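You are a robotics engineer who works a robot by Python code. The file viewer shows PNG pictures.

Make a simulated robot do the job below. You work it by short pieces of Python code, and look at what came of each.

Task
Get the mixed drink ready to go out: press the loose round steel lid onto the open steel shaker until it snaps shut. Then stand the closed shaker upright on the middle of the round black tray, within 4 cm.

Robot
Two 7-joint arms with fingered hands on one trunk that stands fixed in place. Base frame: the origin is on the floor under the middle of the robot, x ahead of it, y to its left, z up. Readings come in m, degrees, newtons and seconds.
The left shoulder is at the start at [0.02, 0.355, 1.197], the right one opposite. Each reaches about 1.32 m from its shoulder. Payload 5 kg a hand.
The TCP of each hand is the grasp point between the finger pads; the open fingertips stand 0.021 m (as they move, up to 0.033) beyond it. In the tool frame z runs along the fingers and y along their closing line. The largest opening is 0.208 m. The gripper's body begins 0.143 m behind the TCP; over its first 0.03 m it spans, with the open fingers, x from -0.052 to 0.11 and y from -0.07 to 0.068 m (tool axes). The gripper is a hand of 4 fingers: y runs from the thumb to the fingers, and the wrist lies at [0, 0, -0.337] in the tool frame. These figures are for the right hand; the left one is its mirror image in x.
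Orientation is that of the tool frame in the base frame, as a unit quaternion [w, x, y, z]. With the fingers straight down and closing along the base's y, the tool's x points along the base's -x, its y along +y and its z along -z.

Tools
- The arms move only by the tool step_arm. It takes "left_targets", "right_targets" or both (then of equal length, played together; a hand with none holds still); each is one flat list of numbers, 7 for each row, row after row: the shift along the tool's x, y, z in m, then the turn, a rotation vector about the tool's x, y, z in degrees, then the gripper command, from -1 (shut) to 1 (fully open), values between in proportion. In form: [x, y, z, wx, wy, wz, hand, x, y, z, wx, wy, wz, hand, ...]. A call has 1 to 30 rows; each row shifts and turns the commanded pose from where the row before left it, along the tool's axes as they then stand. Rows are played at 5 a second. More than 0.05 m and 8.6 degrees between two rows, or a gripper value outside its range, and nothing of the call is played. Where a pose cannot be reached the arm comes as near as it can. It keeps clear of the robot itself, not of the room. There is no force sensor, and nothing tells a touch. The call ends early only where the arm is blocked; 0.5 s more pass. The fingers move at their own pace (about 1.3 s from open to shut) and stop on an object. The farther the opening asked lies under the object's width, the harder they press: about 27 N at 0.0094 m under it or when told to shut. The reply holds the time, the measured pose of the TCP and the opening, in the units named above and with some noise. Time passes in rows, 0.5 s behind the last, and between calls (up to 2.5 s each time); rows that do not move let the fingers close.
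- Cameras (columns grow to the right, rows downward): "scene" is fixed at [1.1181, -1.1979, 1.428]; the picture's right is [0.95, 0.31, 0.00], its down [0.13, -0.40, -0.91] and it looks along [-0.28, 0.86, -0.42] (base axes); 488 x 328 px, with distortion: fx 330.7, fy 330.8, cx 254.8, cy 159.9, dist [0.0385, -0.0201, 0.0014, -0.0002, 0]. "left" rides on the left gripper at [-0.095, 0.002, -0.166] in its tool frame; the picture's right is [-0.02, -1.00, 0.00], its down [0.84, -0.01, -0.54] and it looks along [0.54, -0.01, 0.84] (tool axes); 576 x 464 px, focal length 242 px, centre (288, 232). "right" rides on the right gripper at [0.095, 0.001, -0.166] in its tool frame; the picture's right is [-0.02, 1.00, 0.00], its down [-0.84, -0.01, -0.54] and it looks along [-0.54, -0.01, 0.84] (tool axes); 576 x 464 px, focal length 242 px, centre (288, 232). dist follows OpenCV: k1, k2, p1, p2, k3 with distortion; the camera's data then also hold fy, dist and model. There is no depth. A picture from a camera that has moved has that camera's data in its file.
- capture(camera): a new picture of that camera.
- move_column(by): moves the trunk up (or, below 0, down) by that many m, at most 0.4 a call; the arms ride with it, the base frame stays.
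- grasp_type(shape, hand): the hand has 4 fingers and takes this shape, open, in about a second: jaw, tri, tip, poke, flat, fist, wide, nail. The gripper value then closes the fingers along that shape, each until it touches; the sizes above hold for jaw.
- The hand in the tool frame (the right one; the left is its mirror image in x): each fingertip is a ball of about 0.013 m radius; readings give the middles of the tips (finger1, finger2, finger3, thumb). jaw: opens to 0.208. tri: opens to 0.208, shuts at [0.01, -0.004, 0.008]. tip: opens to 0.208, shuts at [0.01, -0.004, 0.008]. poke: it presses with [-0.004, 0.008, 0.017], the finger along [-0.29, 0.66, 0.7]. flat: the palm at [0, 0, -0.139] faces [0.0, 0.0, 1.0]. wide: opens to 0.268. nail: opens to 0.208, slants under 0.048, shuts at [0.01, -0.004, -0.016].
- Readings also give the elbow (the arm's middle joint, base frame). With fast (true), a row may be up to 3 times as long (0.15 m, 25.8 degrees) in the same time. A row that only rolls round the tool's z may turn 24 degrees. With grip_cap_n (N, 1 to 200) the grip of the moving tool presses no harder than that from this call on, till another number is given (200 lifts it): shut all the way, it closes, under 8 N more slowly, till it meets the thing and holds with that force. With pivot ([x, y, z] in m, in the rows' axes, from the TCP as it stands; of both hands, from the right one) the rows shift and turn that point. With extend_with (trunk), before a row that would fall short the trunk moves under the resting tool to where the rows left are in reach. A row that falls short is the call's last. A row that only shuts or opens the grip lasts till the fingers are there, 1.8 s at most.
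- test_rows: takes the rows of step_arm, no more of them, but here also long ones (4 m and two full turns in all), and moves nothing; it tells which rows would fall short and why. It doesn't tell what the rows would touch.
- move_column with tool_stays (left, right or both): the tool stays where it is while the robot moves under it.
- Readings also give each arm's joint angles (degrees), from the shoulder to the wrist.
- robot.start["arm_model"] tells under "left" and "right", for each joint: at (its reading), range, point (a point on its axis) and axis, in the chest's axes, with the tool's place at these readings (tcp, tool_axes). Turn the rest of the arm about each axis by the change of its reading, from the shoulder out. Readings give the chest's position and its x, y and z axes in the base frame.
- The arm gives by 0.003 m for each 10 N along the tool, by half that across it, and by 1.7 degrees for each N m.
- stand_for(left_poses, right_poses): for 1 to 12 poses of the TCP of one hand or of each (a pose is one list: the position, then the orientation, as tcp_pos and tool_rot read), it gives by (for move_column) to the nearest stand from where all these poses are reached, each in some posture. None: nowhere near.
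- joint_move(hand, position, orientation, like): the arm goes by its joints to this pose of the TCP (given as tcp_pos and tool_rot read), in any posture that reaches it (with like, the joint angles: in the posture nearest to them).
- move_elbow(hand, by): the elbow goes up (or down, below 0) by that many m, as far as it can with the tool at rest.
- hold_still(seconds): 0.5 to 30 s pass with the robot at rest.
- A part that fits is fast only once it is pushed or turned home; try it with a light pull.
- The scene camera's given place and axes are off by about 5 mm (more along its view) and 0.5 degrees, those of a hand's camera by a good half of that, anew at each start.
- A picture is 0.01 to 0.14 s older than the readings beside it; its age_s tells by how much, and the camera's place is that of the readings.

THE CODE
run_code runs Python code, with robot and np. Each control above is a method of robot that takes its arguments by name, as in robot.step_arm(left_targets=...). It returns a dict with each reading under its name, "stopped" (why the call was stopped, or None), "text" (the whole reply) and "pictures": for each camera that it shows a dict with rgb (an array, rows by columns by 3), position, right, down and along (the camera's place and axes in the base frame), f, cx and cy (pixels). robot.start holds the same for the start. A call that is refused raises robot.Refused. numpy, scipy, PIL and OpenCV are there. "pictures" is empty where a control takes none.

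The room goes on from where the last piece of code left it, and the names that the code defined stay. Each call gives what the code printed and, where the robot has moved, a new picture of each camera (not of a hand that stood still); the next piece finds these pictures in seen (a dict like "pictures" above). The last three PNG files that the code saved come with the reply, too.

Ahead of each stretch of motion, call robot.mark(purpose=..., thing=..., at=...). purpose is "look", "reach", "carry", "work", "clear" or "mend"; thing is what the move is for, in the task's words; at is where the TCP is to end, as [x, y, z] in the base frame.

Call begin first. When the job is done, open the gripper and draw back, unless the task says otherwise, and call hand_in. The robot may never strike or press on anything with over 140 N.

Request:
begin()

```text
The code runs in /workdir/runs/start0.
time_s: 0.0
left_tcp_pos: [0.3332, 0.6478, 1.2797]
left_tool_rot: [0.0, 0.001, 1.0, 0.0]
left_opening: 0.2077
left_shape: jaw
left_fingertips: [[-0.0292, 0.1172, 0.0077], [0.0291, 0.117, 0.0079], [0.0292, -0.1172, 0.007], [-0.029, -0.1173, 0.0081]]
left_joint angles: [30.4, 119.9, 3.7, 113.6, -49.2, 109.4, -66.4]
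left_elbow: [-0.076, 0.7963, 1.4385]
right_tcp_pos: [0.4487, -0.1297, 1.3009]
right_tool_rot: [0.001, -0.064, 0.998, 0.0]
right_opening: 0.2078
right_shape: jaw
right_fingertips: [[0.029, 0.1163, 0.009], [-0.0293, 0.116, 0.009], [-0.0295, -0.1156, 0.0083], [0.0287, -0.1166, 0.0081]]
right_joint angles: [145.6, 28.8, -102.1, 105.2, -39.6, 94.1, 155.6]
right_elbow: [0.2885, -0.5691, 1.5758]
trunk travel left (down, up): [-0.575, 0.046]
chest position: [-0.0002, 0.001, 1.1961]
chest axes: [[1.0, 0.0, -0.0008], [0.0, 1.0, 0.0], [0.0008, 0.0, 1.0]]
at 0 s; pictures: scene, right, left
```

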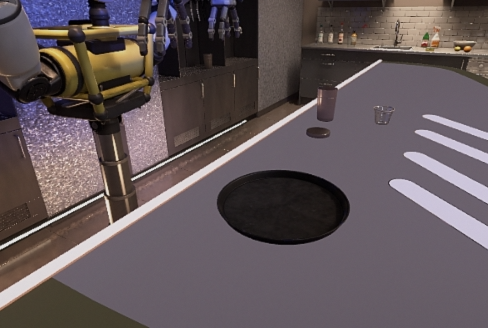

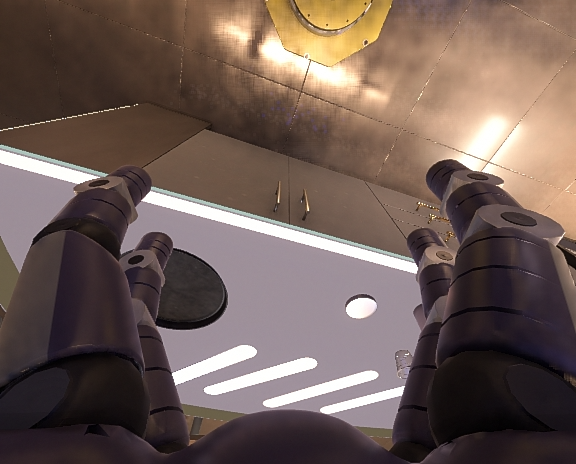

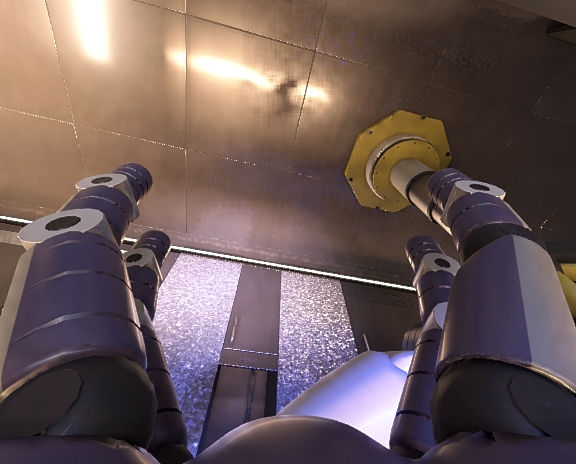

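```python
from PIL import Image
import cv2
s=robot.start
print(s.keys())
for k,p in s['pictures'].items():
    print(k,{a:(b if a!='rgb' else b.shape) for a,b in p.items()})
print(s['arm_model'])
def save(img,name,box=None,sc=3):
    im=Image.fromarray(img)
    if box: im=im.crop(box)
    im=im.resize((int(im.width*sc),int(im.height*sc)),Image.BICUBIC); im.save(name)
save(s['pictures']['scene']['rgb'],'a.png',None,3)
save(s['pictures']['scene']['rgb'],'b.png',(290,70,410,150),10)
save(s['pictures']['right']['rgb'],'c.png',(100,200,576,440),3)
```

```text
dict_keys(['stopped', 'text', 'time_s', 'left_tcp_pos', 'left_tool_rot', 'left_opening', 'left_shape', 'left_fingertips', 'left_joint angles', 'left_elbow', 'right_tcp_pos', 'right_tool_rot', 'right_opening', 'right_shape', 'right_fingertips', 'right_joint angles', 'right_elbow', 'trunk travel left (down, up)', 'chest position', 'chest axes', 'pictures', 'arm_model'])
scene {'position': array([ 1.1181, -1.1979,  1.428 ]), 'right': array([0.9506, 0.3105, 0.    ]), 'down': array([ 0.1316, -0.4029, -0.9057]), 'along': array([-0.2813,  0.8609, -0.4239]), 'f': 330.7, 'cx': 254.8, 'cy': 159.9, 'fy': 330.8, 'dist': array([ 0.0385, -0.0201,  0.0014, -0.0002,  0.    ]), 'model': 'radial', 'age_s': 0.038, 'rgb': (328, 488, 3)}
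right {'position': array([ 0.3545, -0.1392,  1.4663]), 'right': array([-0.1135,  0.9935,  0.0014]), 'down': array([0.8374, 0.0949, 0.5384]), 'along': array([ 0.5348,  0.0623, -0.8427]), 'f': 242.0, 'cx': 288.0, 'cy': 232.0, 'age_s': 0.02, 'rgb': (464, 576, 3)}
left {'position': array([0.4296, 0.6489, 1.4447]), 'right': array([ 1.520e-02, -9.999e-01,  2.000e-04]), 'down': array([-0.8425, -0.0128,  0.5385]), 'along': array([-0.5385, -0.0083, -0.8426]), 'f': 242.0, 'cx': 288.0, 'cy': 232.0, 'age_s': 0.019, 'rgb': (464, 576, 3)}
{'left': {'at': [30.35, 119.92, 3.68, 113.63, -49.23, 109.4, -66.4], 'range': [[-66.0, 170.0], [-23.0, 147.0], [-147.0, 147.0], [2.0, 144.0], [-164.0, 164.0], [-115.0, 115.0], [-172.0, 172.0]], 'point': [[0.02, 0.2686, 0.0], [0.02, 0.3553, 0.0], [-0.0185, 0.4878, 0.0658], [-0.0774, 0.7958, 0.2399], [0.0565, 0.7681, 0.3129], [0.3329, 0.6476, 0.4196], [0.333, 0.6476, 0.3646]], 'axis': [[0.0, -1.0, 0.0], [0.8629, 0.0, 0.5053], [0.252, -0.8667, -0.4304], [0.4925, 0.4978, -0.7139], [-0.8642, 0.3768, -0.3334], [0.3996, 0.9167, 0.0002], [-0.0012, 0.0004, 1.0]], 'slides': [False, False, False, False, False, False, False], 'tcp': [0.3333, 0.6475, 0.0824], 'tool_axes': [[-1.0, -0.0007, -0.0012], [-0.0007, 1.0, -0.0004], [0.0012, -0.0004, -1.0]]}, 'right': {'at': [145.65, 28.82, -102.1, 105.19, -39.61, 94.06, 155.59], 'range': [[-66.0, 170.0], [-23.0, 147.0], [-147.0, 147.0], [2.0, 144.0], [-164.0, 164.0], [-115.0, 115.0], [-172.0, 172.0]], 'point': [[0.02, -0.2686, 0.0], [0.02, -0.3553, 0.0], [0.0956, -0.429, 0.1106], [0.2883, -0.5691, 0.3787], [0.3546, -0.4346, 0.4181], [0.4487, -0.1297, 0.441], [0.4487, -0.1297, 0.386]], 'axis': [[0.0, -1.0, 0.0], [0.8255, 0.0, -0.5643], [0.4945, -0.482, 0.7233], [-0.7502, 0.1836, 0.6352], [0.2941, 0.9531, 0.0718], [-0.9555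, 0.2949, -0.001], [0.0013, 0.0006, -1.0]], 'slides': [False, False, False, False, False, False, False], 'tcp': [0.4491, -0.1295, 0.1039], 'tool_axes': [[-0.992, -0.1263, -0.0013], [-0.1263, 0.992, 0.0005], [0.0013, 0.0006, -1.0]]}}
at 0 s; pictures: a.png, b.png, c.png
```

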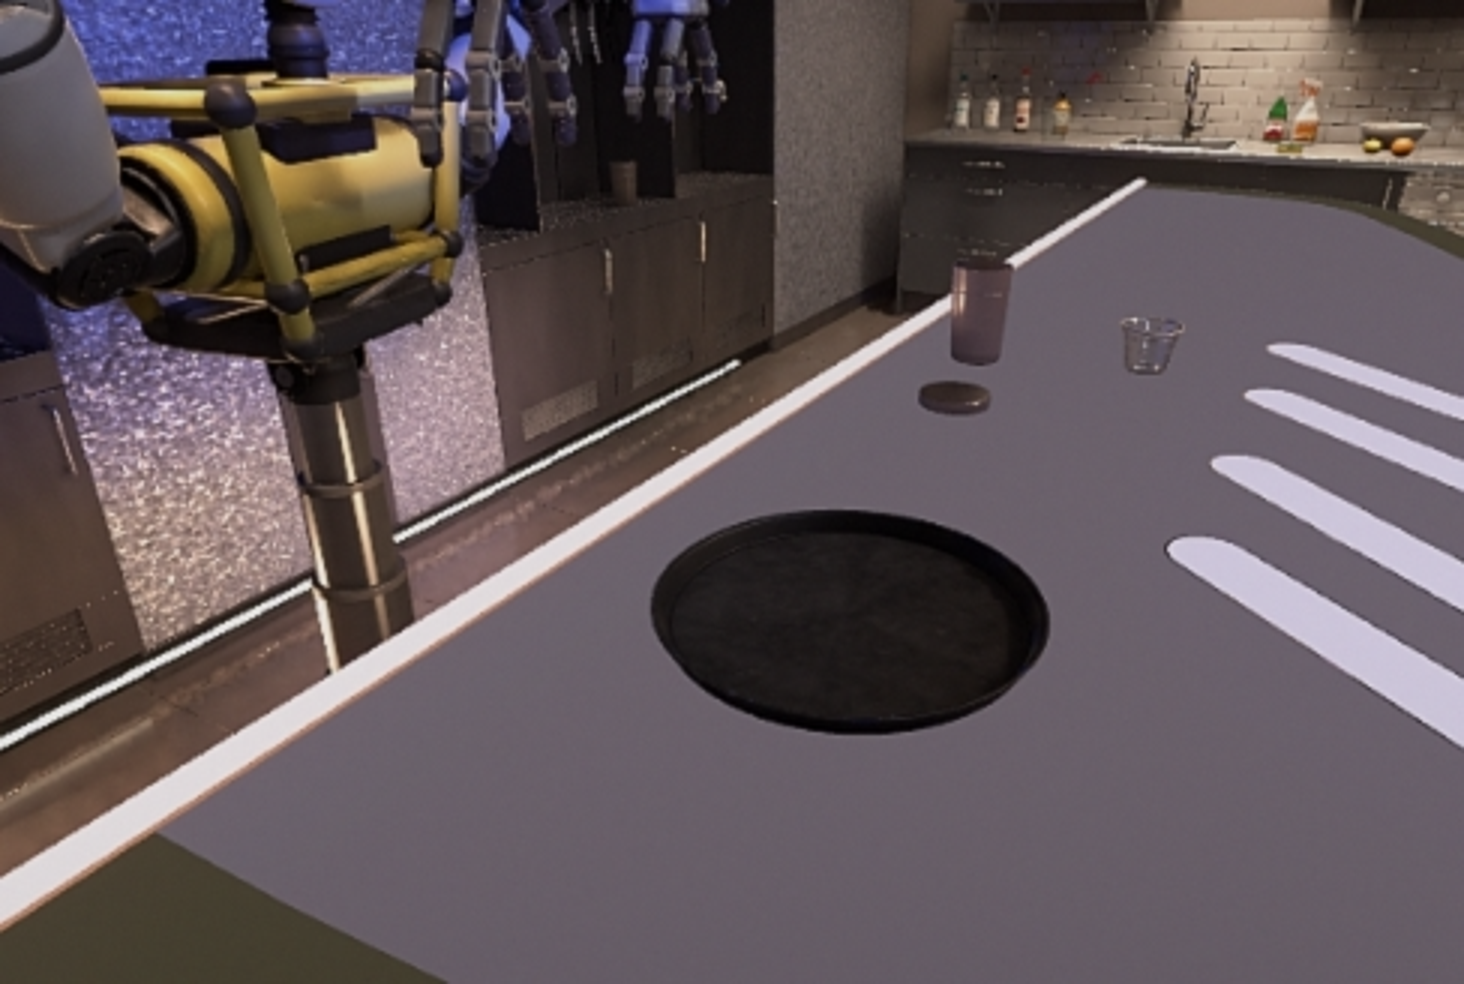

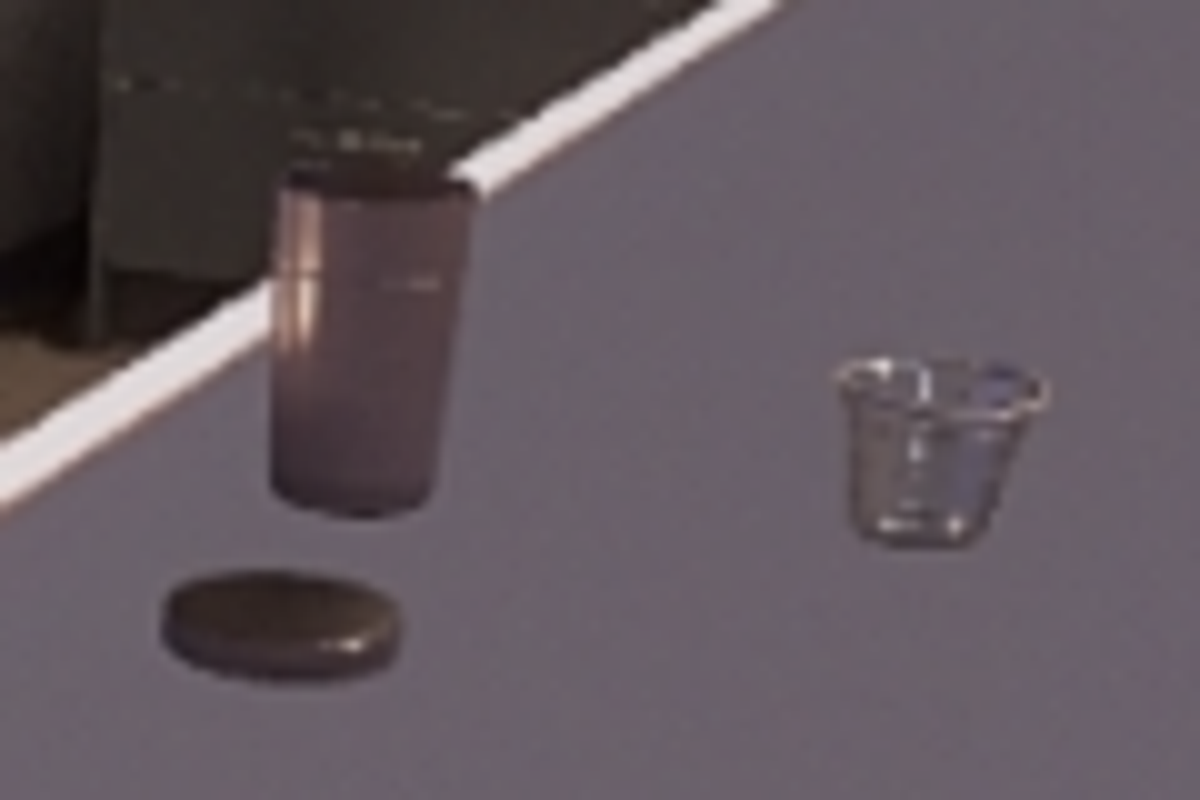

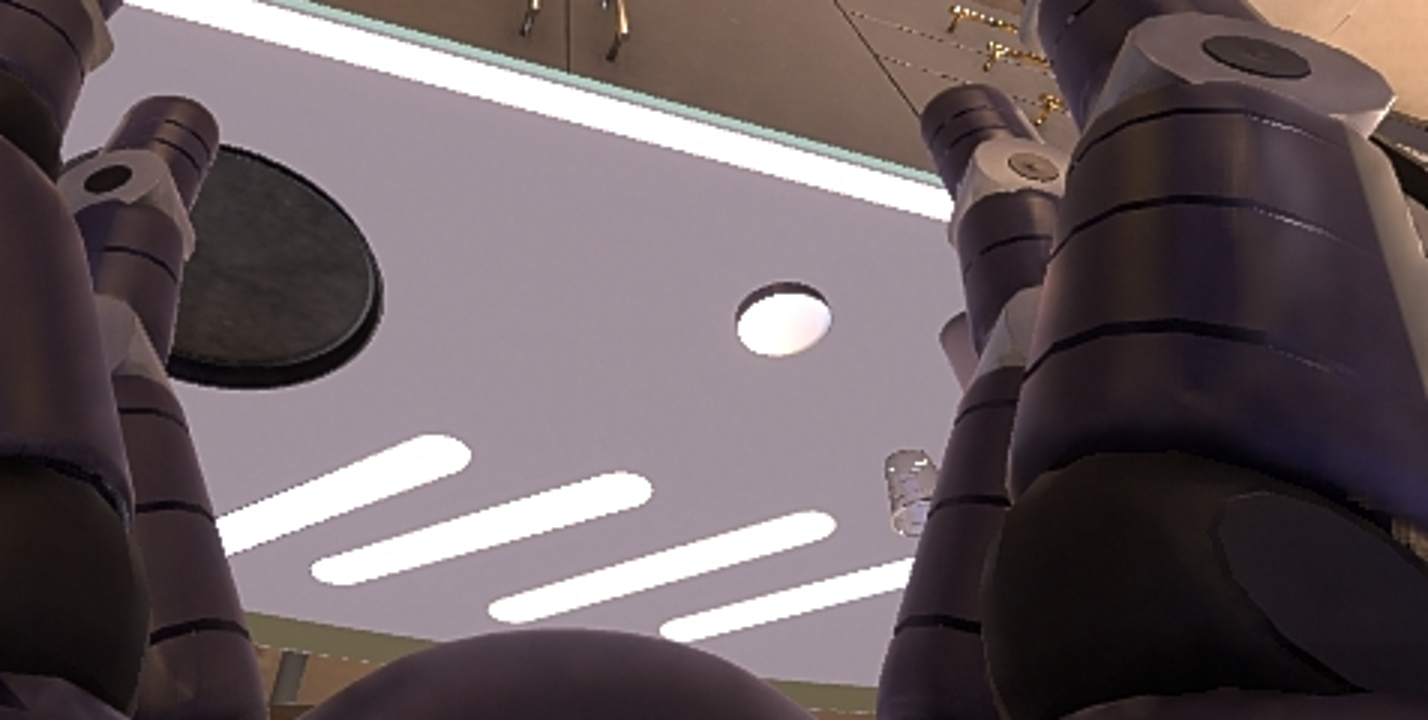

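```python
from scipy.spatial.transform import Rotation as R
from scipy.optimize import least_squares
def ray(p,u,v):
    if 'dist' in p:
        K=np.array([[p['f'],0,p['cx']],[0,p.get('fy',p['f']),p['cy']],[0,0,1]])
        x,y=cv2.undistortPoints(np.array([[[u,v]]],float),K,np.array(p['dist']))[0,0]
    else: x,y=(u-p['cx'])/p['f'],(v-p['cy'])/p['f']
    d=x*p['right']+y*p['down']+p['along']; return np.array(p['position']),d/np.linalg.norm(d)
def proj(p,X):
    X=np.atleast_2d(X)-p['position']
    x=X@p['right']/(X@p['along']); y=X@p['down']/(X@p['along'])
    if 'dist' in p:
        k1,k2,p1,p2,k3=p['dist']; r2=x*x+y*y; k=1+k1*r2+k2*r2**2+k3*r2**3
        x,y=x*k+2*p1*x*y+p2*(r2+2*x*x), y*k+p1*(r2+2*y*y)+2*p2*x*y
    return np.c_[p['cx']+p['f']*x,p['cy']+p.get('fy',p['f'])*y]
def tri(*rs):
    A=np.zeros((3,3));b=np.zeros(3)
    for o,d in rs:
        M=np.eye(3)-np.outer(d,d);A+=M;b+=M@o
    X=np.linalg.solve(A,b); return X,[np.linalg.norm(np.cross(X-o,d)) for o,d in rs]
def onz(p,u,v,z):
    o,d=ray(p,u,v); return o+d*(z-o[2])/d[2]
S0=s['pictures']['scene'];R0=s['pictures']['right']
np.set_printoptions(precision=4,suppress=True)
def c3(u,v,o=(0,0),sc=3): return (o[0]+(u+.5)/sc-.5,o[1]+(v+.5)/sc-.5)
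print('lid',tri(ray(S0,*c3(282,612,(290,70),10)),ray(R0,*c3(784,324,(100,200)))))
for a,b in [((1192,550),(445,453)),((1233,466),(630,489)),((1263,398),(815,524)),((1146,365),(906,467))]:
    print(tri(ray(S0,*c3(*a)),ray(R0,*c3(*b,(100,200)))))
for z in (0.85,0.87,0.9):
    print(z,'tray',onz(S0,*c3(850,615),z),'shaker',onz(S0,*c3(353,493,(290,70),10),z), 'edge',onz(S0,*c3(0,895),z),onz(S0,*c3(1140,180),z))
```

```text
lid (array([0.9571, 0.1704, 0.9345]), [np.float64(0.0006910001424655778), np.float64(0.0006910001424658186)])
(array([ 1.2582, -0.1916,  0.9223]), [np.float64(0.0012723291965325474), np.float64(0.001272329196532168)])
(array([1.3196, 0.0606, 0.9194]), [np.float64(0.0015224765038072826), np.float64(0.001522476503806719)])
(array([1.3836, 0.34  , 0.9178]), [np.float64(0.0011224038828880325), np.float64(0.0011224038828879304)])
(array([1.2214, 0.4118, 0.9265]), [np.float64(0.001750394858626343), np.float64(0.001750394858626191)])
0.85 tray [ 0.9249 -0.3166  0.85  ] shaker [0.9389 0.6132 0.85  ] edge [ 0.4287 -0.8622  0.85  ] [1.2543 3.0067 0.85  ]
0.87 tray [ 0.9316 -0.3471  0.87  ] shaker [0.9451 0.5506 0.87  ] edge [ 0.4525 -0.8738  0.87  ] [1.2496 2.8612 0.87  ]
0.9 tray [ 0.9416 -0.3929  0.9   ] shaker [0.9544 0.4566 0.9   ] edge [ 0.4883 -0.8912  0.9   ] [1.2425 2.6429 0.9   ]
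at 0 s; pictures: none, as the robot has not moved
```

```python
def avg(cam,n=6):
    ps=[robot.capture(camera=cam)['pictures'][cam] for i in range(n)]
    p=dict(ps[-1]); p['rgb']=np.mean([q['rgb'] for q in ps],0).round().astype(np.uint8)
    for k in ('position','right','down','along'): p[k]=np.mean([q[k] for q in ps],0)
    return p
S0=avg('scene');R0=avg('right')
def gam(img,g=0.6): return (255*(img/255.)**g).astype(np.uint8)
save(gam(S0['rgb']),'a.png',(300,78,350,143),16)
save(R0['rgb'],'b.png',(335,285,385,330),20)
save(gam(S0['rgb']),'c.png',(210,160,360,255),8)
```

```text
at 0 s; pictures: a.png, b.png, c.png
```

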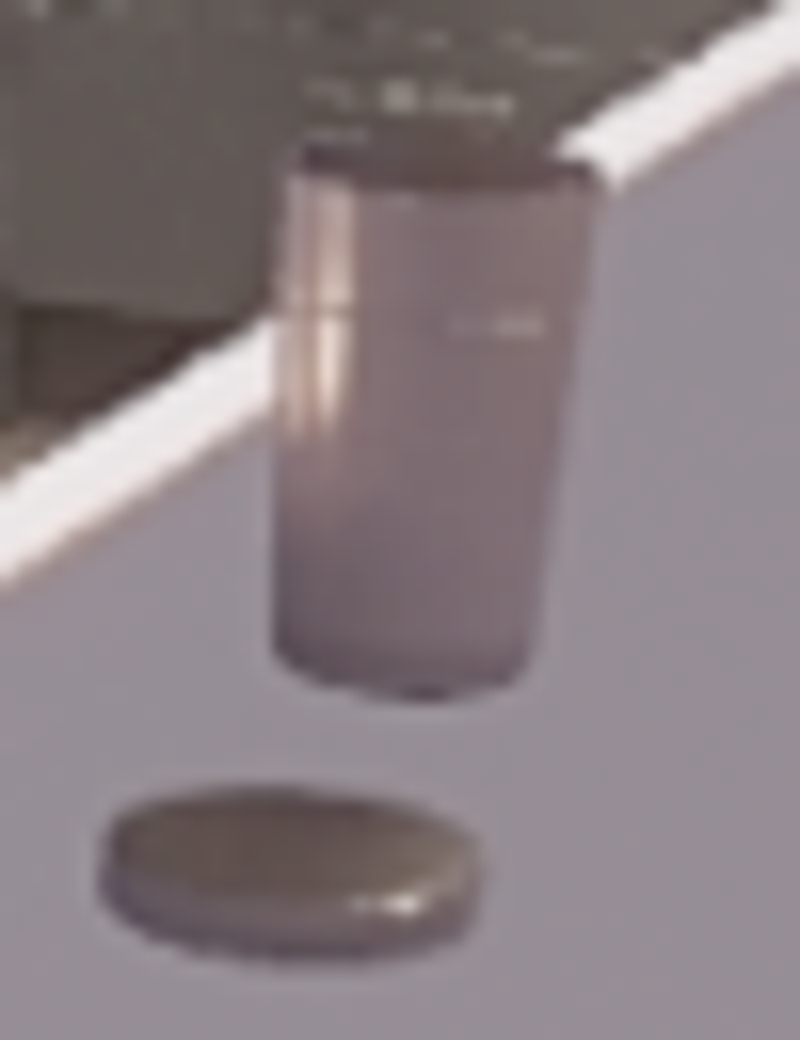

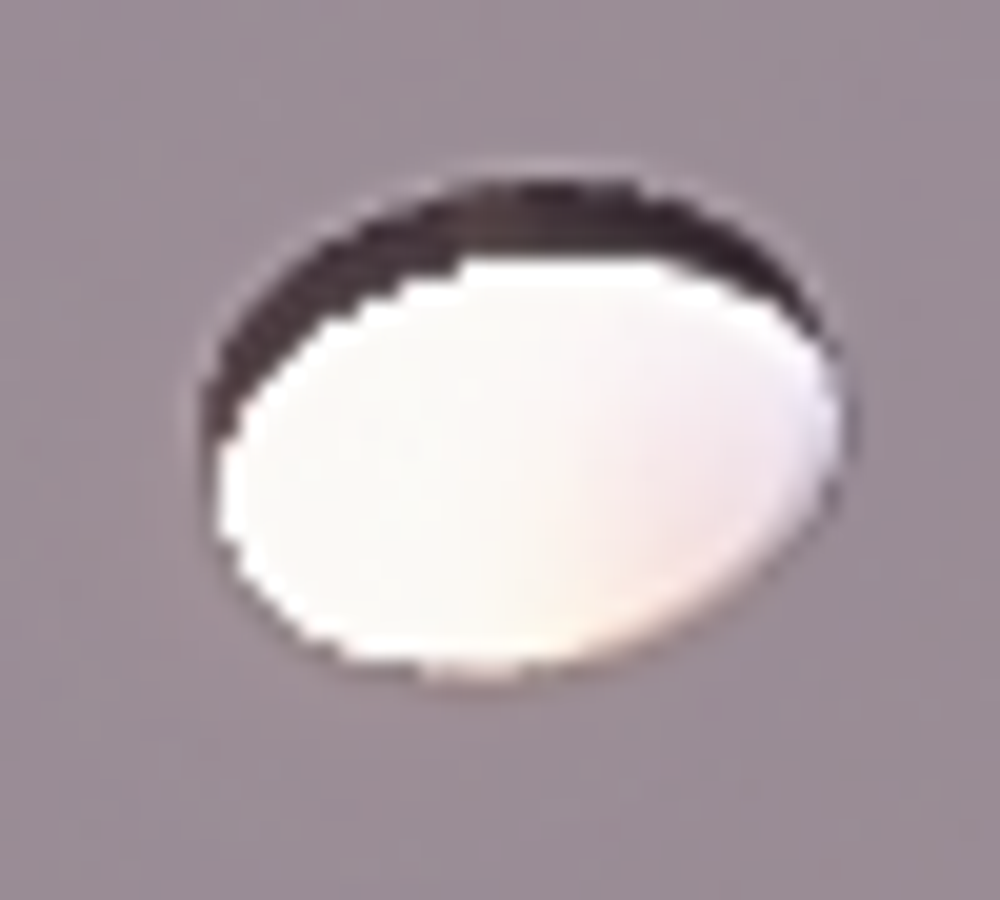

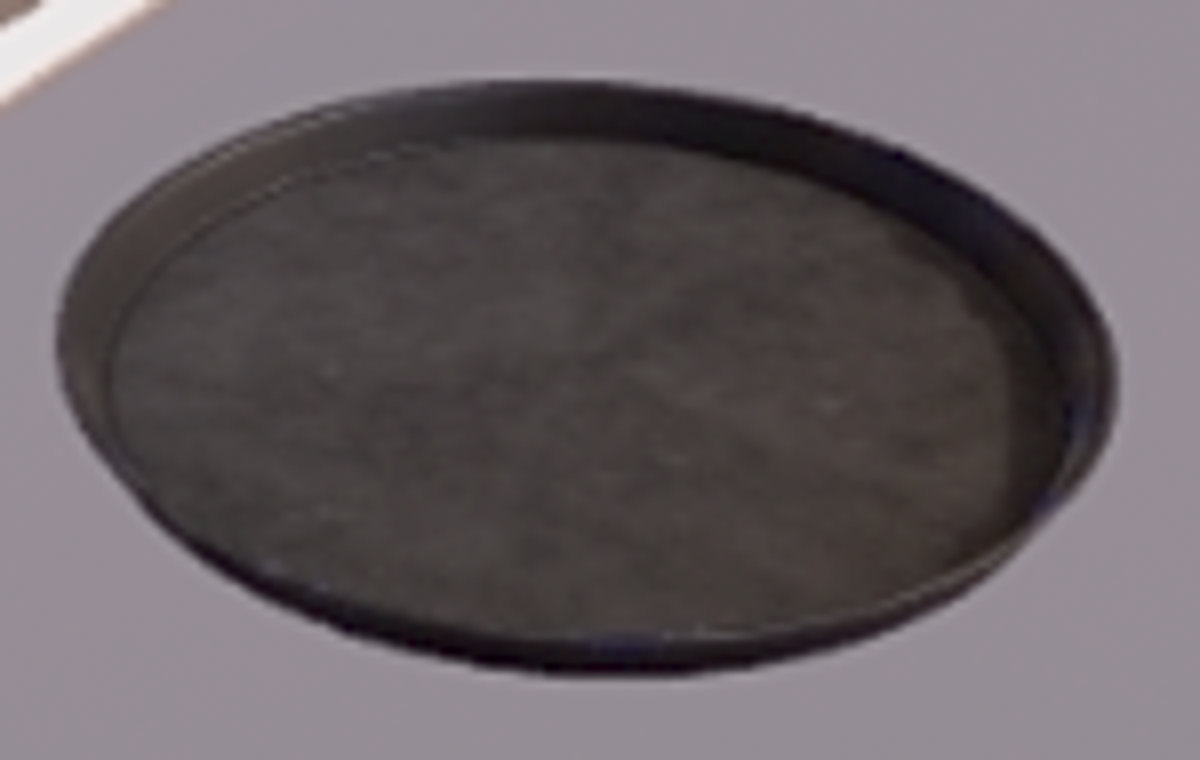

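```python
th=np.linspace(0,2*np.pi,721)
def circ(x,y,z,r): return np.c_[x+r*np.cos(th),y+r*np.sin(th),z+0*th]
def cres(p,pts,x,y,z,r):
    P=proj(p,circ(x,y,z,r)); c=P.mean(0); out=[]
    cnt=P.astype(np.float32).reshape(-1,1,2)
    return np.array([-cv2.pointPolygonTest(cnt,(float(q[0]),float(q[1])),True) for q in pts])
def LS(f,x0): 
    x0=np.array(x0,float)
    def jac(x):
        return np.array([(f(x+e*2e-4)-f(x-e*2e-4))/4e-4 for e in np.eye(len(x))]).T
    r=least_squares(f,x0,jac=jac); return r.x,np.sqrt(np.mean(r.fun**2))
C=lambda L,o,sc:[c3(u,v,o,sc) for u,v in L]
lt_R=C([(215,490),(250,590),(350,660),(480,685),(620,655),(760,580),(850,450),(820,340),(700,270),(570,255),(440,275),(300,340)],(335,285),20)
lb_R=C([(205,400),(260,295),(380,215),(540,175),(680,200),(790,280)],(335,285),20)
lt_S=C([(105,845),(160,803),(270,785),(380,800),(460,835),(482,870),(400,905)],(300,78),16)
lb_S=C([(100,890),(160,940),(300,967),(400,960),(470,930)],(300,78),16)
f=lambda x:np.r_[cres(R0,lt_R,x[0],x[1],x[3],x[4]),cres(R0,lb_R,x[0],x[1],x[2],x[4]),cres(S0,lt_S,x[0],x[1],x[3],x[4]),cres(S0,lb_S,x[0],x[1],x[2],x[4])]
print('lid',LS(f,[.957,.17,.92,.935,.05]))
sb=C([(273,650),(320,685),(420,703),(490,692),(530,665)],(300,78),16)
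st=C([(292,165),(340,183),(420,195),(520,193),(598,178),(560,152)],(300,78),16)
for zc in (.915,.92,.925):
    f=lambda x:np.r_[cres(S0,sb,x[0],x[1],zc,x[3]),cres(S0,st,x[0],x[1],x[2],x[4])]
    print('shaker',zc,LS(f,[.96,.39,1.09,.04,.048]))
tr=C([(55,340),(100,240),(300,120),(540,78),(800,115),(1000,215),(1118,380),(1050,510),(900,600),(650,642),(300,590),(150,500)],(210,160),8)
trR=C([(222,143),(300,172),(350,218),(383,290),(360,340),(310,375),(245,389),(170,378)],(100,200),3)
print('tray',LS(lambda x:np.r_[cres(S0,tr,*x),cres(R0,trR,*x)],[.95,-.43,.945,.18]))
```

```text
lid (array([0.957 , 0.17  , 0.921 , 0.9358, 0.051 ]), np.float64(0.22428253639903398))
shaker 0.915 (array([0.9572, 0.4105, 1.0691, 0.0392, 0.0447]), np.float64(0.16864438492337477))
shaker 0.92 (array([0.9587, 0.3948, 1.0726, 0.0388, 0.0443]), np.float64(0.16864501118674316))
shaker 0.925 (array([0.9603, 0.3791, 1.0761, 0.0385, 0.0439]), np.float64(0.16864532672239188))
tray (array([ 0.9446, -0.4343,  0.9441,  0.1764]), np.float64(1.0167975148020996))
at 0 s; pictures: none, as the robot has not moved
```

```python
def Rq(q): return R.from_quat([q[1],q[2],q[3],q[0]])
def qR(r): x,y,z,w=r.as_quat(); return [float(w),float(x),float(y),float(z)]
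DOWN=R.from_matrix(np.array([[-1,0,0],[0,1,0],[0,0,-1.]]))
def down(yaw): return R.from_euler('z',yaw,degrees=True)*DOWN
def side(yaw,pitch):  # right hand, camera up; fingers point along yaw, pitch below the horizontal
    z=np.array([np.cos(np.radians(pitch)),0,-np.sin(np.radians(pitch))]); x=np.array([np.sin(np.radians(pitch)),0,np.cos(np.radians(pitch))])
    return R.from_euler('z',yaw,degrees=True)*R.from_matrix(np.c_[x,np.cross(z,x),z])
def rows_from(p0,r0,poses):
    out=[]
    for p,r,g in poses:
        out+=list(r0.inv().apply(np.array(p)-p0))+list((r0.inv()*r).as_rotvec(degrees=True))+[g]
        p0,r0=np.array(p,float),r
    return [float(v) for v in out]
pl,rl=np.array(s['left_tcp_pos']),Rq(s['left_tool_rot'])
pr,rr=np.array(s['right_tcp_pos']),Rq(s['right_tool_rot'])
for yaw in (0,45,90):
    P=[([.957,.17,1.13],down(yaw),.3),([.957,.17,.95],down(yaw),.3),([.957,.17,1.14],down(yaw),.3),([.96,.395,1.14],down(yaw),.3),([.96,.395,1.08],down(yaw),.3)]
    print(yaw,robot.test_rows(left_targets=rows_from(pl,rl,P))['text'])
    print(robot.stand_for(left_poses=[list(p)+qR(r) for p,r,g in P])['text'])
for pitch in (0,10,20):
    P=[([.96,.395,1.0],side(38,pitch),1),([.945,-.434,1.0],side(-5,pitch),1)]
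    print(pitch,robot.stand_for(right_poses=[list(p)+qR(r) for p,r,g in P])['text'])
```

```text
0 left hand would fall short: row 1, 2, 3, 4, 5 (row 1: joint 1, 2 at its end (1 is at the shoulder); short by 0.237 m and 0.0 degrees; another posture of the arm reaches the last pose; with extend_with the robot looks for a place from which the rows are in reach)
left fingertips at the last pose, as now bent (base frame): [[0.99, 0.513, 1.072], [0.932, 0.513, 1.072], [0.933, 0.279, 1.072], [0.991, 0.279, 1.072]]
by: None
45 left hand would fall short: row 1, 2, 3, 4, 5 (row 1: joint 1, 2 at its end (1 is at the shoulder); short by 0.237 m and 13.0 degrees; another posture of the arm reaches the last pose; with extend_with the robot looks for a place from which the rows are in reach)
left fingertips at the last pose, as now bent (base frame): [[0.899, 0.499, 1.072], [0.858, 0.458, 1.072], [1.024, 0.293, 1.072], [1.065, 0.334, 1.072]]
by: None
90 left hand would fall short: row 1, 2, 3, 4, 5 (row 1: joint 1, 2 at its end (1 is at the shoulder); short by 0.237 m and 27.0 degrees; another posture of the arm reaches the last pose; with extend_with the robot looks for a place from which the rows are in reach)
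left fingertips at the last pose, as now bent (base frame): [[0.844, 0.425, 1.072], [0.844, 0.367, 1.072], [1.078, 0.368, 1.072], [1.078, 0.426, 1.072]]
by: None
0 by: -0.1
10 by: 0.0
20 by: 0.0
at 0 s; pictures: scene
```

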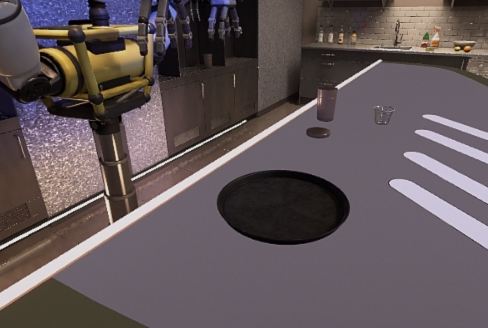

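```python
AM=s['arm_model']
def fk(hand,q,chest=np.array([0,0,1.1965])):
    m=AM[hand]; Rr=np.eye(3); t=np.zeros(3); pts=[]
    for i in range(7):
        a=np.array(m['axis'][i]);a=a/np.linalg.norm(a); p=np.array(m['point'][i])
        pts.append(Rr@p+t+chest)
        Ri=R.from_rotvec(a*np.radians(q[i]-m['at'][i])).as_matrix()
        t=Rr@(p-Ri@p)+t; Rr=Rr@Ri
    return Rr@np.array(m['tcp'])+t+chest, R.from_matrix(Rr@np.array(m['tool_axes']).T), np.array(pts)
def ik(hand,p,r,q0,chest=np.array([0,0,1.1965]),w=1e-5):
    rg=np.array(AM[hand]['range']); q0=np.clip(q0,rg[:,0]+1.1,rg[:,1]-1.1)
    def f(q):
        P,Rr,_=fk(hand,q,chest); return np.r_[P-p,0.3*(Rr*r.inv()).as_rotvec(),w*(q-q0)]
    o=least_squares(f,q0,bounds=(rg[:,0]+1,rg[:,1]-1)); return o.x,np.linalg.norm(o.fun[:6])
ql=np.array(AM['left']['at']);qr=np.array(AM['right']['at'])
for e in (2,5,10,15,20,25,30,40):
    q=ql.copy();q[3]=e; P=fk('left',q)[2]; print(e,np.linalg.norm(P[5]-P[1]))
for p in ([.957,.17,.95],[.957,.17,1.05],[.957,.17,1.12],[.96,.395,1.08],[.96,.395,1.10],[.96,.395,1.12],[.96,.395,1.14]):
    print(p,np.linalg.norm(np.array(p)+[0,0,.337]-[.02,.355,1.197]),robot.stand_for(left_poses=[p+qR(down(45))])['text'])
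rng=np.random.default_rng(0); rg=np.array(AM['left']['range'])
for i in range(12):
    q,e=ik('left',np.array([.96,.395,1.09]),down(45),rng.uniform(rg[:,0],rg[:,1]))
    if e<2e-3: print(q.round(0),round(e,4),fk('left',q)[2][3])
```

```text
2 0.9810919092969853
5 0.9822557579154291
10 0.982701723388831
15 0.9812800314257102
20 0.977993401246614
25 0.9728481193637432
30 0.9658540282565596
40 0.9463764556517213
[0.957, 0.17, 0.95] 0.9593195505148427 by: None
[0.957, 0.17, 1.05] 0.973803881692818 by: None
[0.957, 0.17, 1.12] 0.9898454424807945 by: None
[0.96, 0.395, 1.08] 0.966229786334493 by: None
[0.96, 0.395, 1.1] 0.9709788875150684 by: None
[0.96, 0.395, 1.12] 0.9761147473529943 by: None
[0.96, 0.395, 1.14] 0.9816312953446421 by: None
[ 115.   10. -146.   28.  -35.   92.  -39.] 0.0 [0.4913 0.4236 1.3817]
[ 106.  -11.  101.   28. -104. -100.  118.] 0.0 [0.5088 0.2949 1.3325]
[115.  -5. 146.  28.  33.  92. -55.] 0.0 [0.4948 0.3294 1.3834]
[ 96.  -9.  56.  28. 119. 111. -61.] 0.0 [0.523  0.3073 1.2727]
[ 106.   16. -101.   28.  -77.  101.  -33.] 0.0 [0.5023 0.4572 1.3309]
[ 107.   16. -103.   28.  -75.  100.  -33.] 0.0 [0.5019 0.4569 1.3327]
at 0 s; pictures: scene
```

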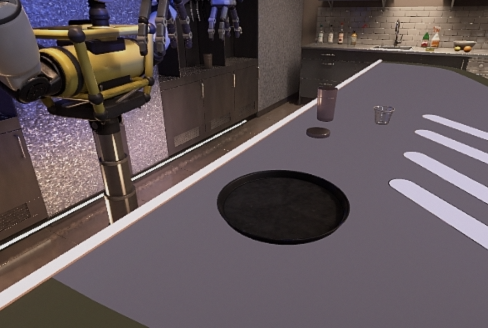

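```python
for p in ([.957,.17,.95],[.957,.17,1.05],[.957,.17,1.09],[.96,.395,1.10],[.96,.395,1.12],[.96,.395,1.14],[.96,.395,1.17]):
    t=robot.test_rows(left_targets=rows_from(pl,rl,[(p,down(80),.3)]))['text'].split('\n')[0]
    print(p,t[t.find('degrees;'):])
for x in (.86,.9,.92,.94,.95):
    print(x,robot.stand_for(left_poses=[[x,.395,1.1]+qR(down(80))])['text'],robot.stand_for(left_poses=[[x,.17,.95]+qR(down(80))])['text'])
for p in ([.6,.5,1.25],[.7,.45,1.22],[.8,.33,1.18]):
    print(p,robot.test_rows(left_targets=rows_from(pl,rl,[(p,down(45),.3)]))['text'].split('\n')[0])
print(robot.test_rows(right_targets=rows_from(pr,rr,[([.84,.30,1.05],side(38,20),1),([.96,.395,1.0],side(38,20),1),([.945,-.434,1.05],side(-5,20),1)]))['text'])
print(rr.as_matrix(), (rr.inv()*side(38,20)).as_rotvec(degrees=True))
```

```text
[0.957, 0.17, 0.95] degrees; another posture of the arm reaches the last pose; with extend_with the robot looks for a place from which the rows are in reach)
[0.957, 0.17, 1.05] degrees; another posture of the arm reaches the last pose; with extend_with the robot looks for a place from which the rows are in reach)
[0.957, 0.17, 1.09] degrees; another posture of the arm reaches the last pose; with extend_with the robot looks for a place from which the rows are in reach)
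[0.96, 0.395, 1.1] degrees; another posture of the arm reaches the last pose; with extend_with the robot looks for a place from which the rows are in reach)
[0.96, 0.395, 1.12] degrees; another posture of the arm reaches the last pose; with extend_with the robot looks for a place from which the rows are in reach)
[0.96, 0.395, 1.14] degrees; another posture of the arm reaches the last pose; with extend_with the robot looks for a place from which the rows are in reach)
[0.96, 0.395, 1.17] degrees; no clear posture reaches the last pose from here; it does with the tool turned by [-3.0, -15.0, 0.0] degrees about the base axes; with extend_with the robot looks for a place from which the rows are in reach)
0.86 by: 0.0 by: 0.0
0.9 by: 0.0 by: 0.0
0.92 by: 0.0 by: 0.0
0.94 by: None by: None
0.95 by: None by: None
[0.6, 0.5, 1.25] every row is in reach
[0.7, 0.45, 1.22] every row is in reach
[0.8, 0.33, 1.18] left hand would fall short: row 1 (row 1: joint 1, 2 at its end (1 is at the shoulder); short by 0.012 m and 1.0 degrees; another posture of the arm reaches the last pose; with extend_with the robot looks for a place from which the rows are in reach)
every row is in reach
right fingertips at the last pose, as now bent (base frame): [[0.953, -0.552, 1.073], [0.933, -0.55, 1.019], [0.954, -0.319, 1.019], [0.973, -0.319, 1.074]]
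[[-0.9918 -0.1277  0.002 ]
 [-0.1277  0.9918  0.0001]
 [-0.002  -0.0001 -1.    ]] [-87.7018  24.1191 125.5129]
at 0 s; pictures: scene
```

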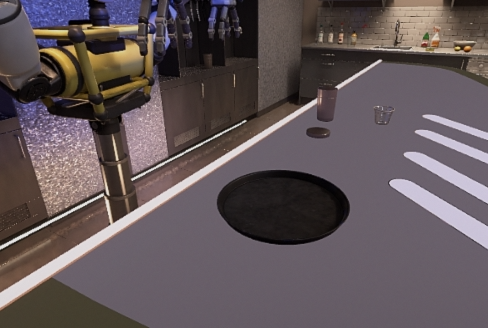

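```python
ch=np.array([0,0,1.2365])
W=np.array([.81,.35,1.19])
sols=[]
for i in range(60):
    q0=np.array([100,25,-100,60,-70,100,0])+rng.normal(0,25,7)
    q,e=ik('left',W,down(90),q0,ch)
    if e<1e-3: sols.append(q)
sols.sort(key=lambda q:q[2])
for q in sols[::5]:
    path=[fk('left',ql+(q-ql)*t,ch) for t in np.linspace(0,1,21)]
    P=np.array([a[0] for a in path]); tilt=max(np.degrees(np.arccos(-a[1].as_matrix()[2,2])) for a in path)
    d=(W-P[0])/np.linalg.norm(W-P[0]); dev=np.linalg.norm(np.cross(P-P[0],d),axis=1).max()
    print(q.round(0),'elbow',fk('left',q,ch)[2][3].round(2),'dev %.2f minz %.2f tilt %.0f'%(dev,P[:,2].min(),tilt))
```

```text
[ 138.   20. -146.   71.  -37.   81.   23.] elbow [0.37 0.51 1.58] dev 0.16 minz 1.09 tilt 49
[ 132.   26. -132.   71.  -48.   86.   29.] elbow [0.38 0.55 1.53] dev 0.13 minz 1.10 tilt 43
[ 130.   27. -128.   71.  -52.   88.   31.] elbow [0.39 0.56 1.52] dev 0.14 minz 1.11 tilt 42
[ 129.   28. -126.   71.  -53.   89.   31.] elbow [0.39 0.57 1.51] dev 0.14 minz 1.11 tilt 41
[ 127.   30. -121.   71.  -57.   91.   33.] elbow [0.4  0.58 1.5 ] dev 0.14 minz 1.11 tilt 39
[ 121.   32. -110.   71.  -65.   97.   36.] elbow [0.41 0.6  1.46] dev 0.15 minz 1.12 tilt 35
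[ 118.   33. -104.   71.  -69.   99.   37.] elbow [0.42 0.6  1.44] dev 0.16 minz 1.12 tilt 34
[114.  33. -96.  71. -73. 103.  38.] elbow [0.43 0.6  1.41] dev 0.16 minz 1.12 tilt 31
[111.  34. -92.  71. -76. 105.  39.] elbow [0.44 0.61 1.4 ] dev 0.17 minz 1.12 tilt 30
[108.  33. -87.  71. -80. 108.  39.] elbow [0.44 0.61 1.38] dev 0.17 minz 1.12 tilt 29
[106.  33. -83.  71. -82. 109.  40.] elbow [0.45 0.6  1.37] dev 0.17 minz 1.12 tilt 28
[103.  33. -76.  71. -86. 113.  40.] elbow [0.46 0.6  1.34] dev 0.18 minz 1.13 tilt 26
at 0 s; pictures: none, as the robot has not moved
```

```python
W=np.array([.81,.35,1.20])
q,e=ik('left',W,down(90),np.array([121,32,-110,71,-65,97,36.]),ch);print(q.round(0),e)
tips=np.array([[a,b,.02] for a in(-.04,.04) for b in(-.13,.13)])
mind=9
for t in np.linspace(0,1,41):
    P,Rr,_=fk('left',ql+(q-ql)*t,ch); T=P+Rr.apply(tips)
    dr=np.maximum(np.linalg.norm(T[:,:2]-[.96,.395],axis=1)-.047,0); dz=np.maximum(T[:,2]-1.075,0)
    mind=min(mind,np.hypot(dr,dz).min())
print('clear',mind)
assert mind>.06
robot.mark(purpose='reach',thing='round steel lid',at=[.957,.17,.953])
o=robot.move_column(by=0.04);print(o['text'])
o=robot.joint_move(hand='left',position=[float(v) for v in W],orientation=qR(down(90)),like=[float(v) for v in q]);print(o['text'])
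```

```text
[ 121.   32. -109.   70.  -65.   97.   36.] 4.966861660910007e-08
clear 0.041996807493879594
Traceback (most recent call last):
  File "code9", line 11, in <module>
    assert mind>.06
           ^^^^^^^^
AssertionError
at 0 s; pictures: none, as the robot has not moved
```

```python
for W in ([.81,.35,1.22],[.79,.35,1.20],[.78,.35,1.22],[.76,.36,1.22]):
    W=np.array(W)
    q,e=ik('left',W,down(90),np.array([121,32,-110,71,-65,97,36.]),ch)
    L=[]
    for t in np.linspace(0,1,41):
        P,Rr,_=fk('left',ql+(q-ql)*t,ch); T=P+Rr.apply(tips)
        dr=np.maximum(np.linalg.norm(T[:,:2]-[.96,.395],axis=1)-.047,0); dz=np.maximum(T[:,2]-1.075,0)
        L.append((np.hypot(dr,dz).min(),t,T[:,2].min()))
    cam={'position':W+down(90).apply([-.095,.002,-.166]),'right':down(90).apply([-.02,-1,0]),'down':down(90).apply([.84,-.01,-.54]),'along':down(90).apply([.54,-.01,.84]),'f':242,'cx':288,'cy':232}
    print(W,q.round(0),min(L),min(l[2] for l in L),proj(cam,[[.96,.395,1.073],[.957,.17,.936]]).round(0))
```

```text
[0.81 0.35 1.22] [ 122.   31. -109.   68.  -64.   99.   35.] (np.float64(0.05247641504318977), np.float64(0.8500000000000001), np.float64(1.1200008405909658)) 1.0560177972273486 [[413. 128.]
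 [354. 227.]]
[0.79 0.35 1.2 ] [ 122.   34. -109.   74.  -64.   97.   38.] (np.float64(0.056770017301805094), np.float64(0.875), np.float64(1.1178985266189174)) 1.0566333647163515 [[439. 131.]
 [365. 232.]]
[0.78 0.35 1.22] [ 124.   34. -109.   75.  -64.   98.   38.] (np.float64(0.07542062944524433), np.float64(0.875), np.float64(1.1360150323170324)) 1.065511730592008 [[438. 128.]
 [367. 227.]]
[0.76 0.36 1.22] [ 125.   36. -109.   78.  -64.   98.   39.] (np.float64(0.08910898903788102), np.float64(0.875), np.float64(1.140617179991453)) 1.0707948287426825 [[451. 137.]
 [376. 231.]]
at 0 s; pictures: none, as the robot has not moved
```

```python
W=np.array([.78,.35,1.22])
q,e=ik('left',W,down(90),np.array([121,32,-110,71,-65,97,36.]),ch)
robot.mark(purpose='reach',thing='round steel lid',at=[.957,.17,.953])
o=robot.move_column(by=0.04)
o=robot.joint_move(hand='left',position=[float(v) for v in W],orientation=qR(down(90)),like=[float(v) for v in q]);print(o['text'])
L1=avg('left',4); save(L1['rgb'],'a.png',None,2)
```

```text
time_s: 8.5
left_tcp_pos: [0.7801, 0.3508, 1.2196]
left_tool_rot: [-0.001, -0.707, 0.707, -0.001]
left_opening: 0.2078
left_shape: jaw
left_fingertips: [[-0.0292, 0.1172, 0.0077], [0.0291, 0.117, 0.0079], [0.0292, -0.1172, 0.007], [-0.029, -0.1173, 0.0081]]
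left_joint angles: [123.1, 34.1, -107.8, 74.8, -64.3, 98.7, 38.4]
left_elbow: [0.3955, 0.6108, 1.4691]
right_tcp_pos: [0.4499, -0.1293, 1.3405]
right_tool_rot: [0.001, -0.064, 0.998, 0.0]
right_opening: 0.2078
right_shape: jaw
right_fingertips: [[0.029, 0.1163, 0.009], [-0.0293, 0.116, 0.009], [-0.0295, -0.1156, 0.0083], [0.0287, -0.1166, 0.0081]]
right_joint angles: [136.4, 29.8, -91.0, 105.3, -44.9, 99.8, 162.0]
right_elbow: [0.3413, -0.5755, 1.572]
trunk travel left (down, up): [-0.615, 0.006]
chest position: [0.0007, 0.0, 1.2387]
chest axes: [[1.0, 0.0001, 0.0004], [-0.0001, 1.0, -0.0001], [-0.0004, 0.0001, 1.0]]
at 8 s; pictures: scene, right, left, a.png
```

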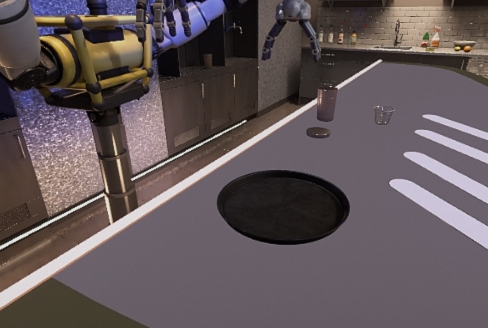

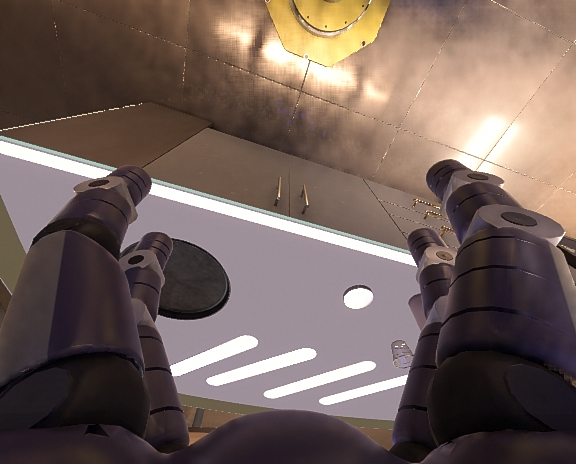

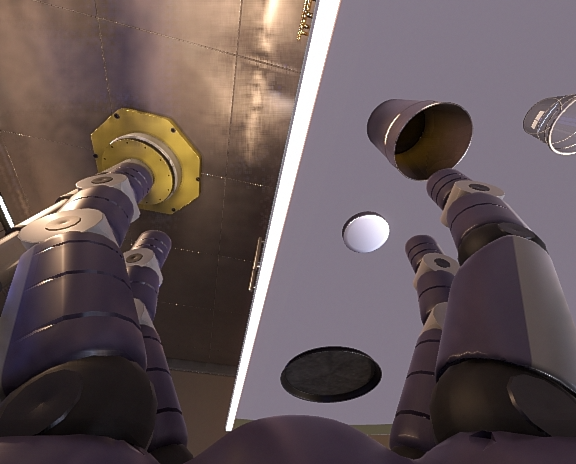

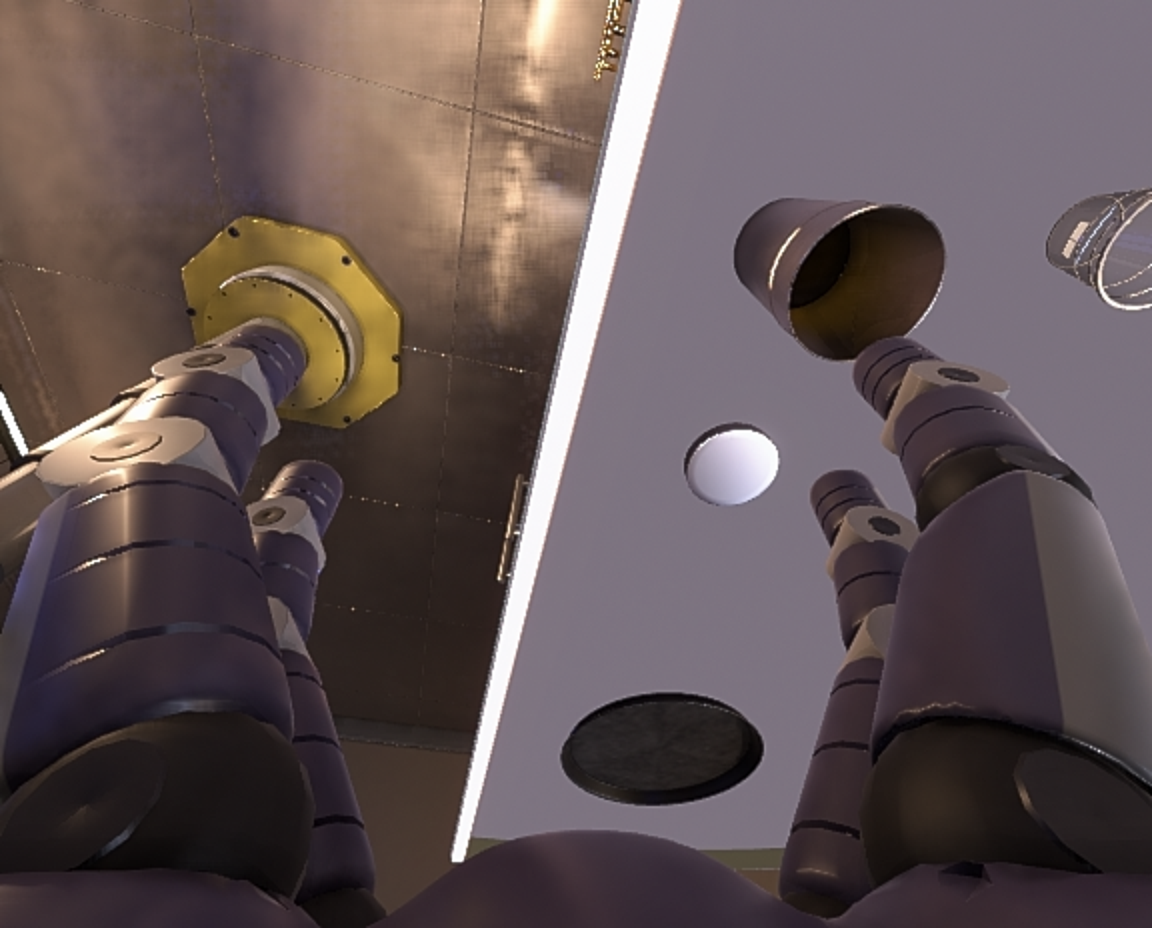

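```python
st1=o
save(gam(L1['rgb'],.7),'a.png',(360,90,480,190),10)
save(L1['rgb'],'b.png',(336,205,396,260),16)
save(L1['rgb'],'c.png',(275,340,390,410),10)
```

```text
at 8 s; pictures: a.png, b.png, c.png
```

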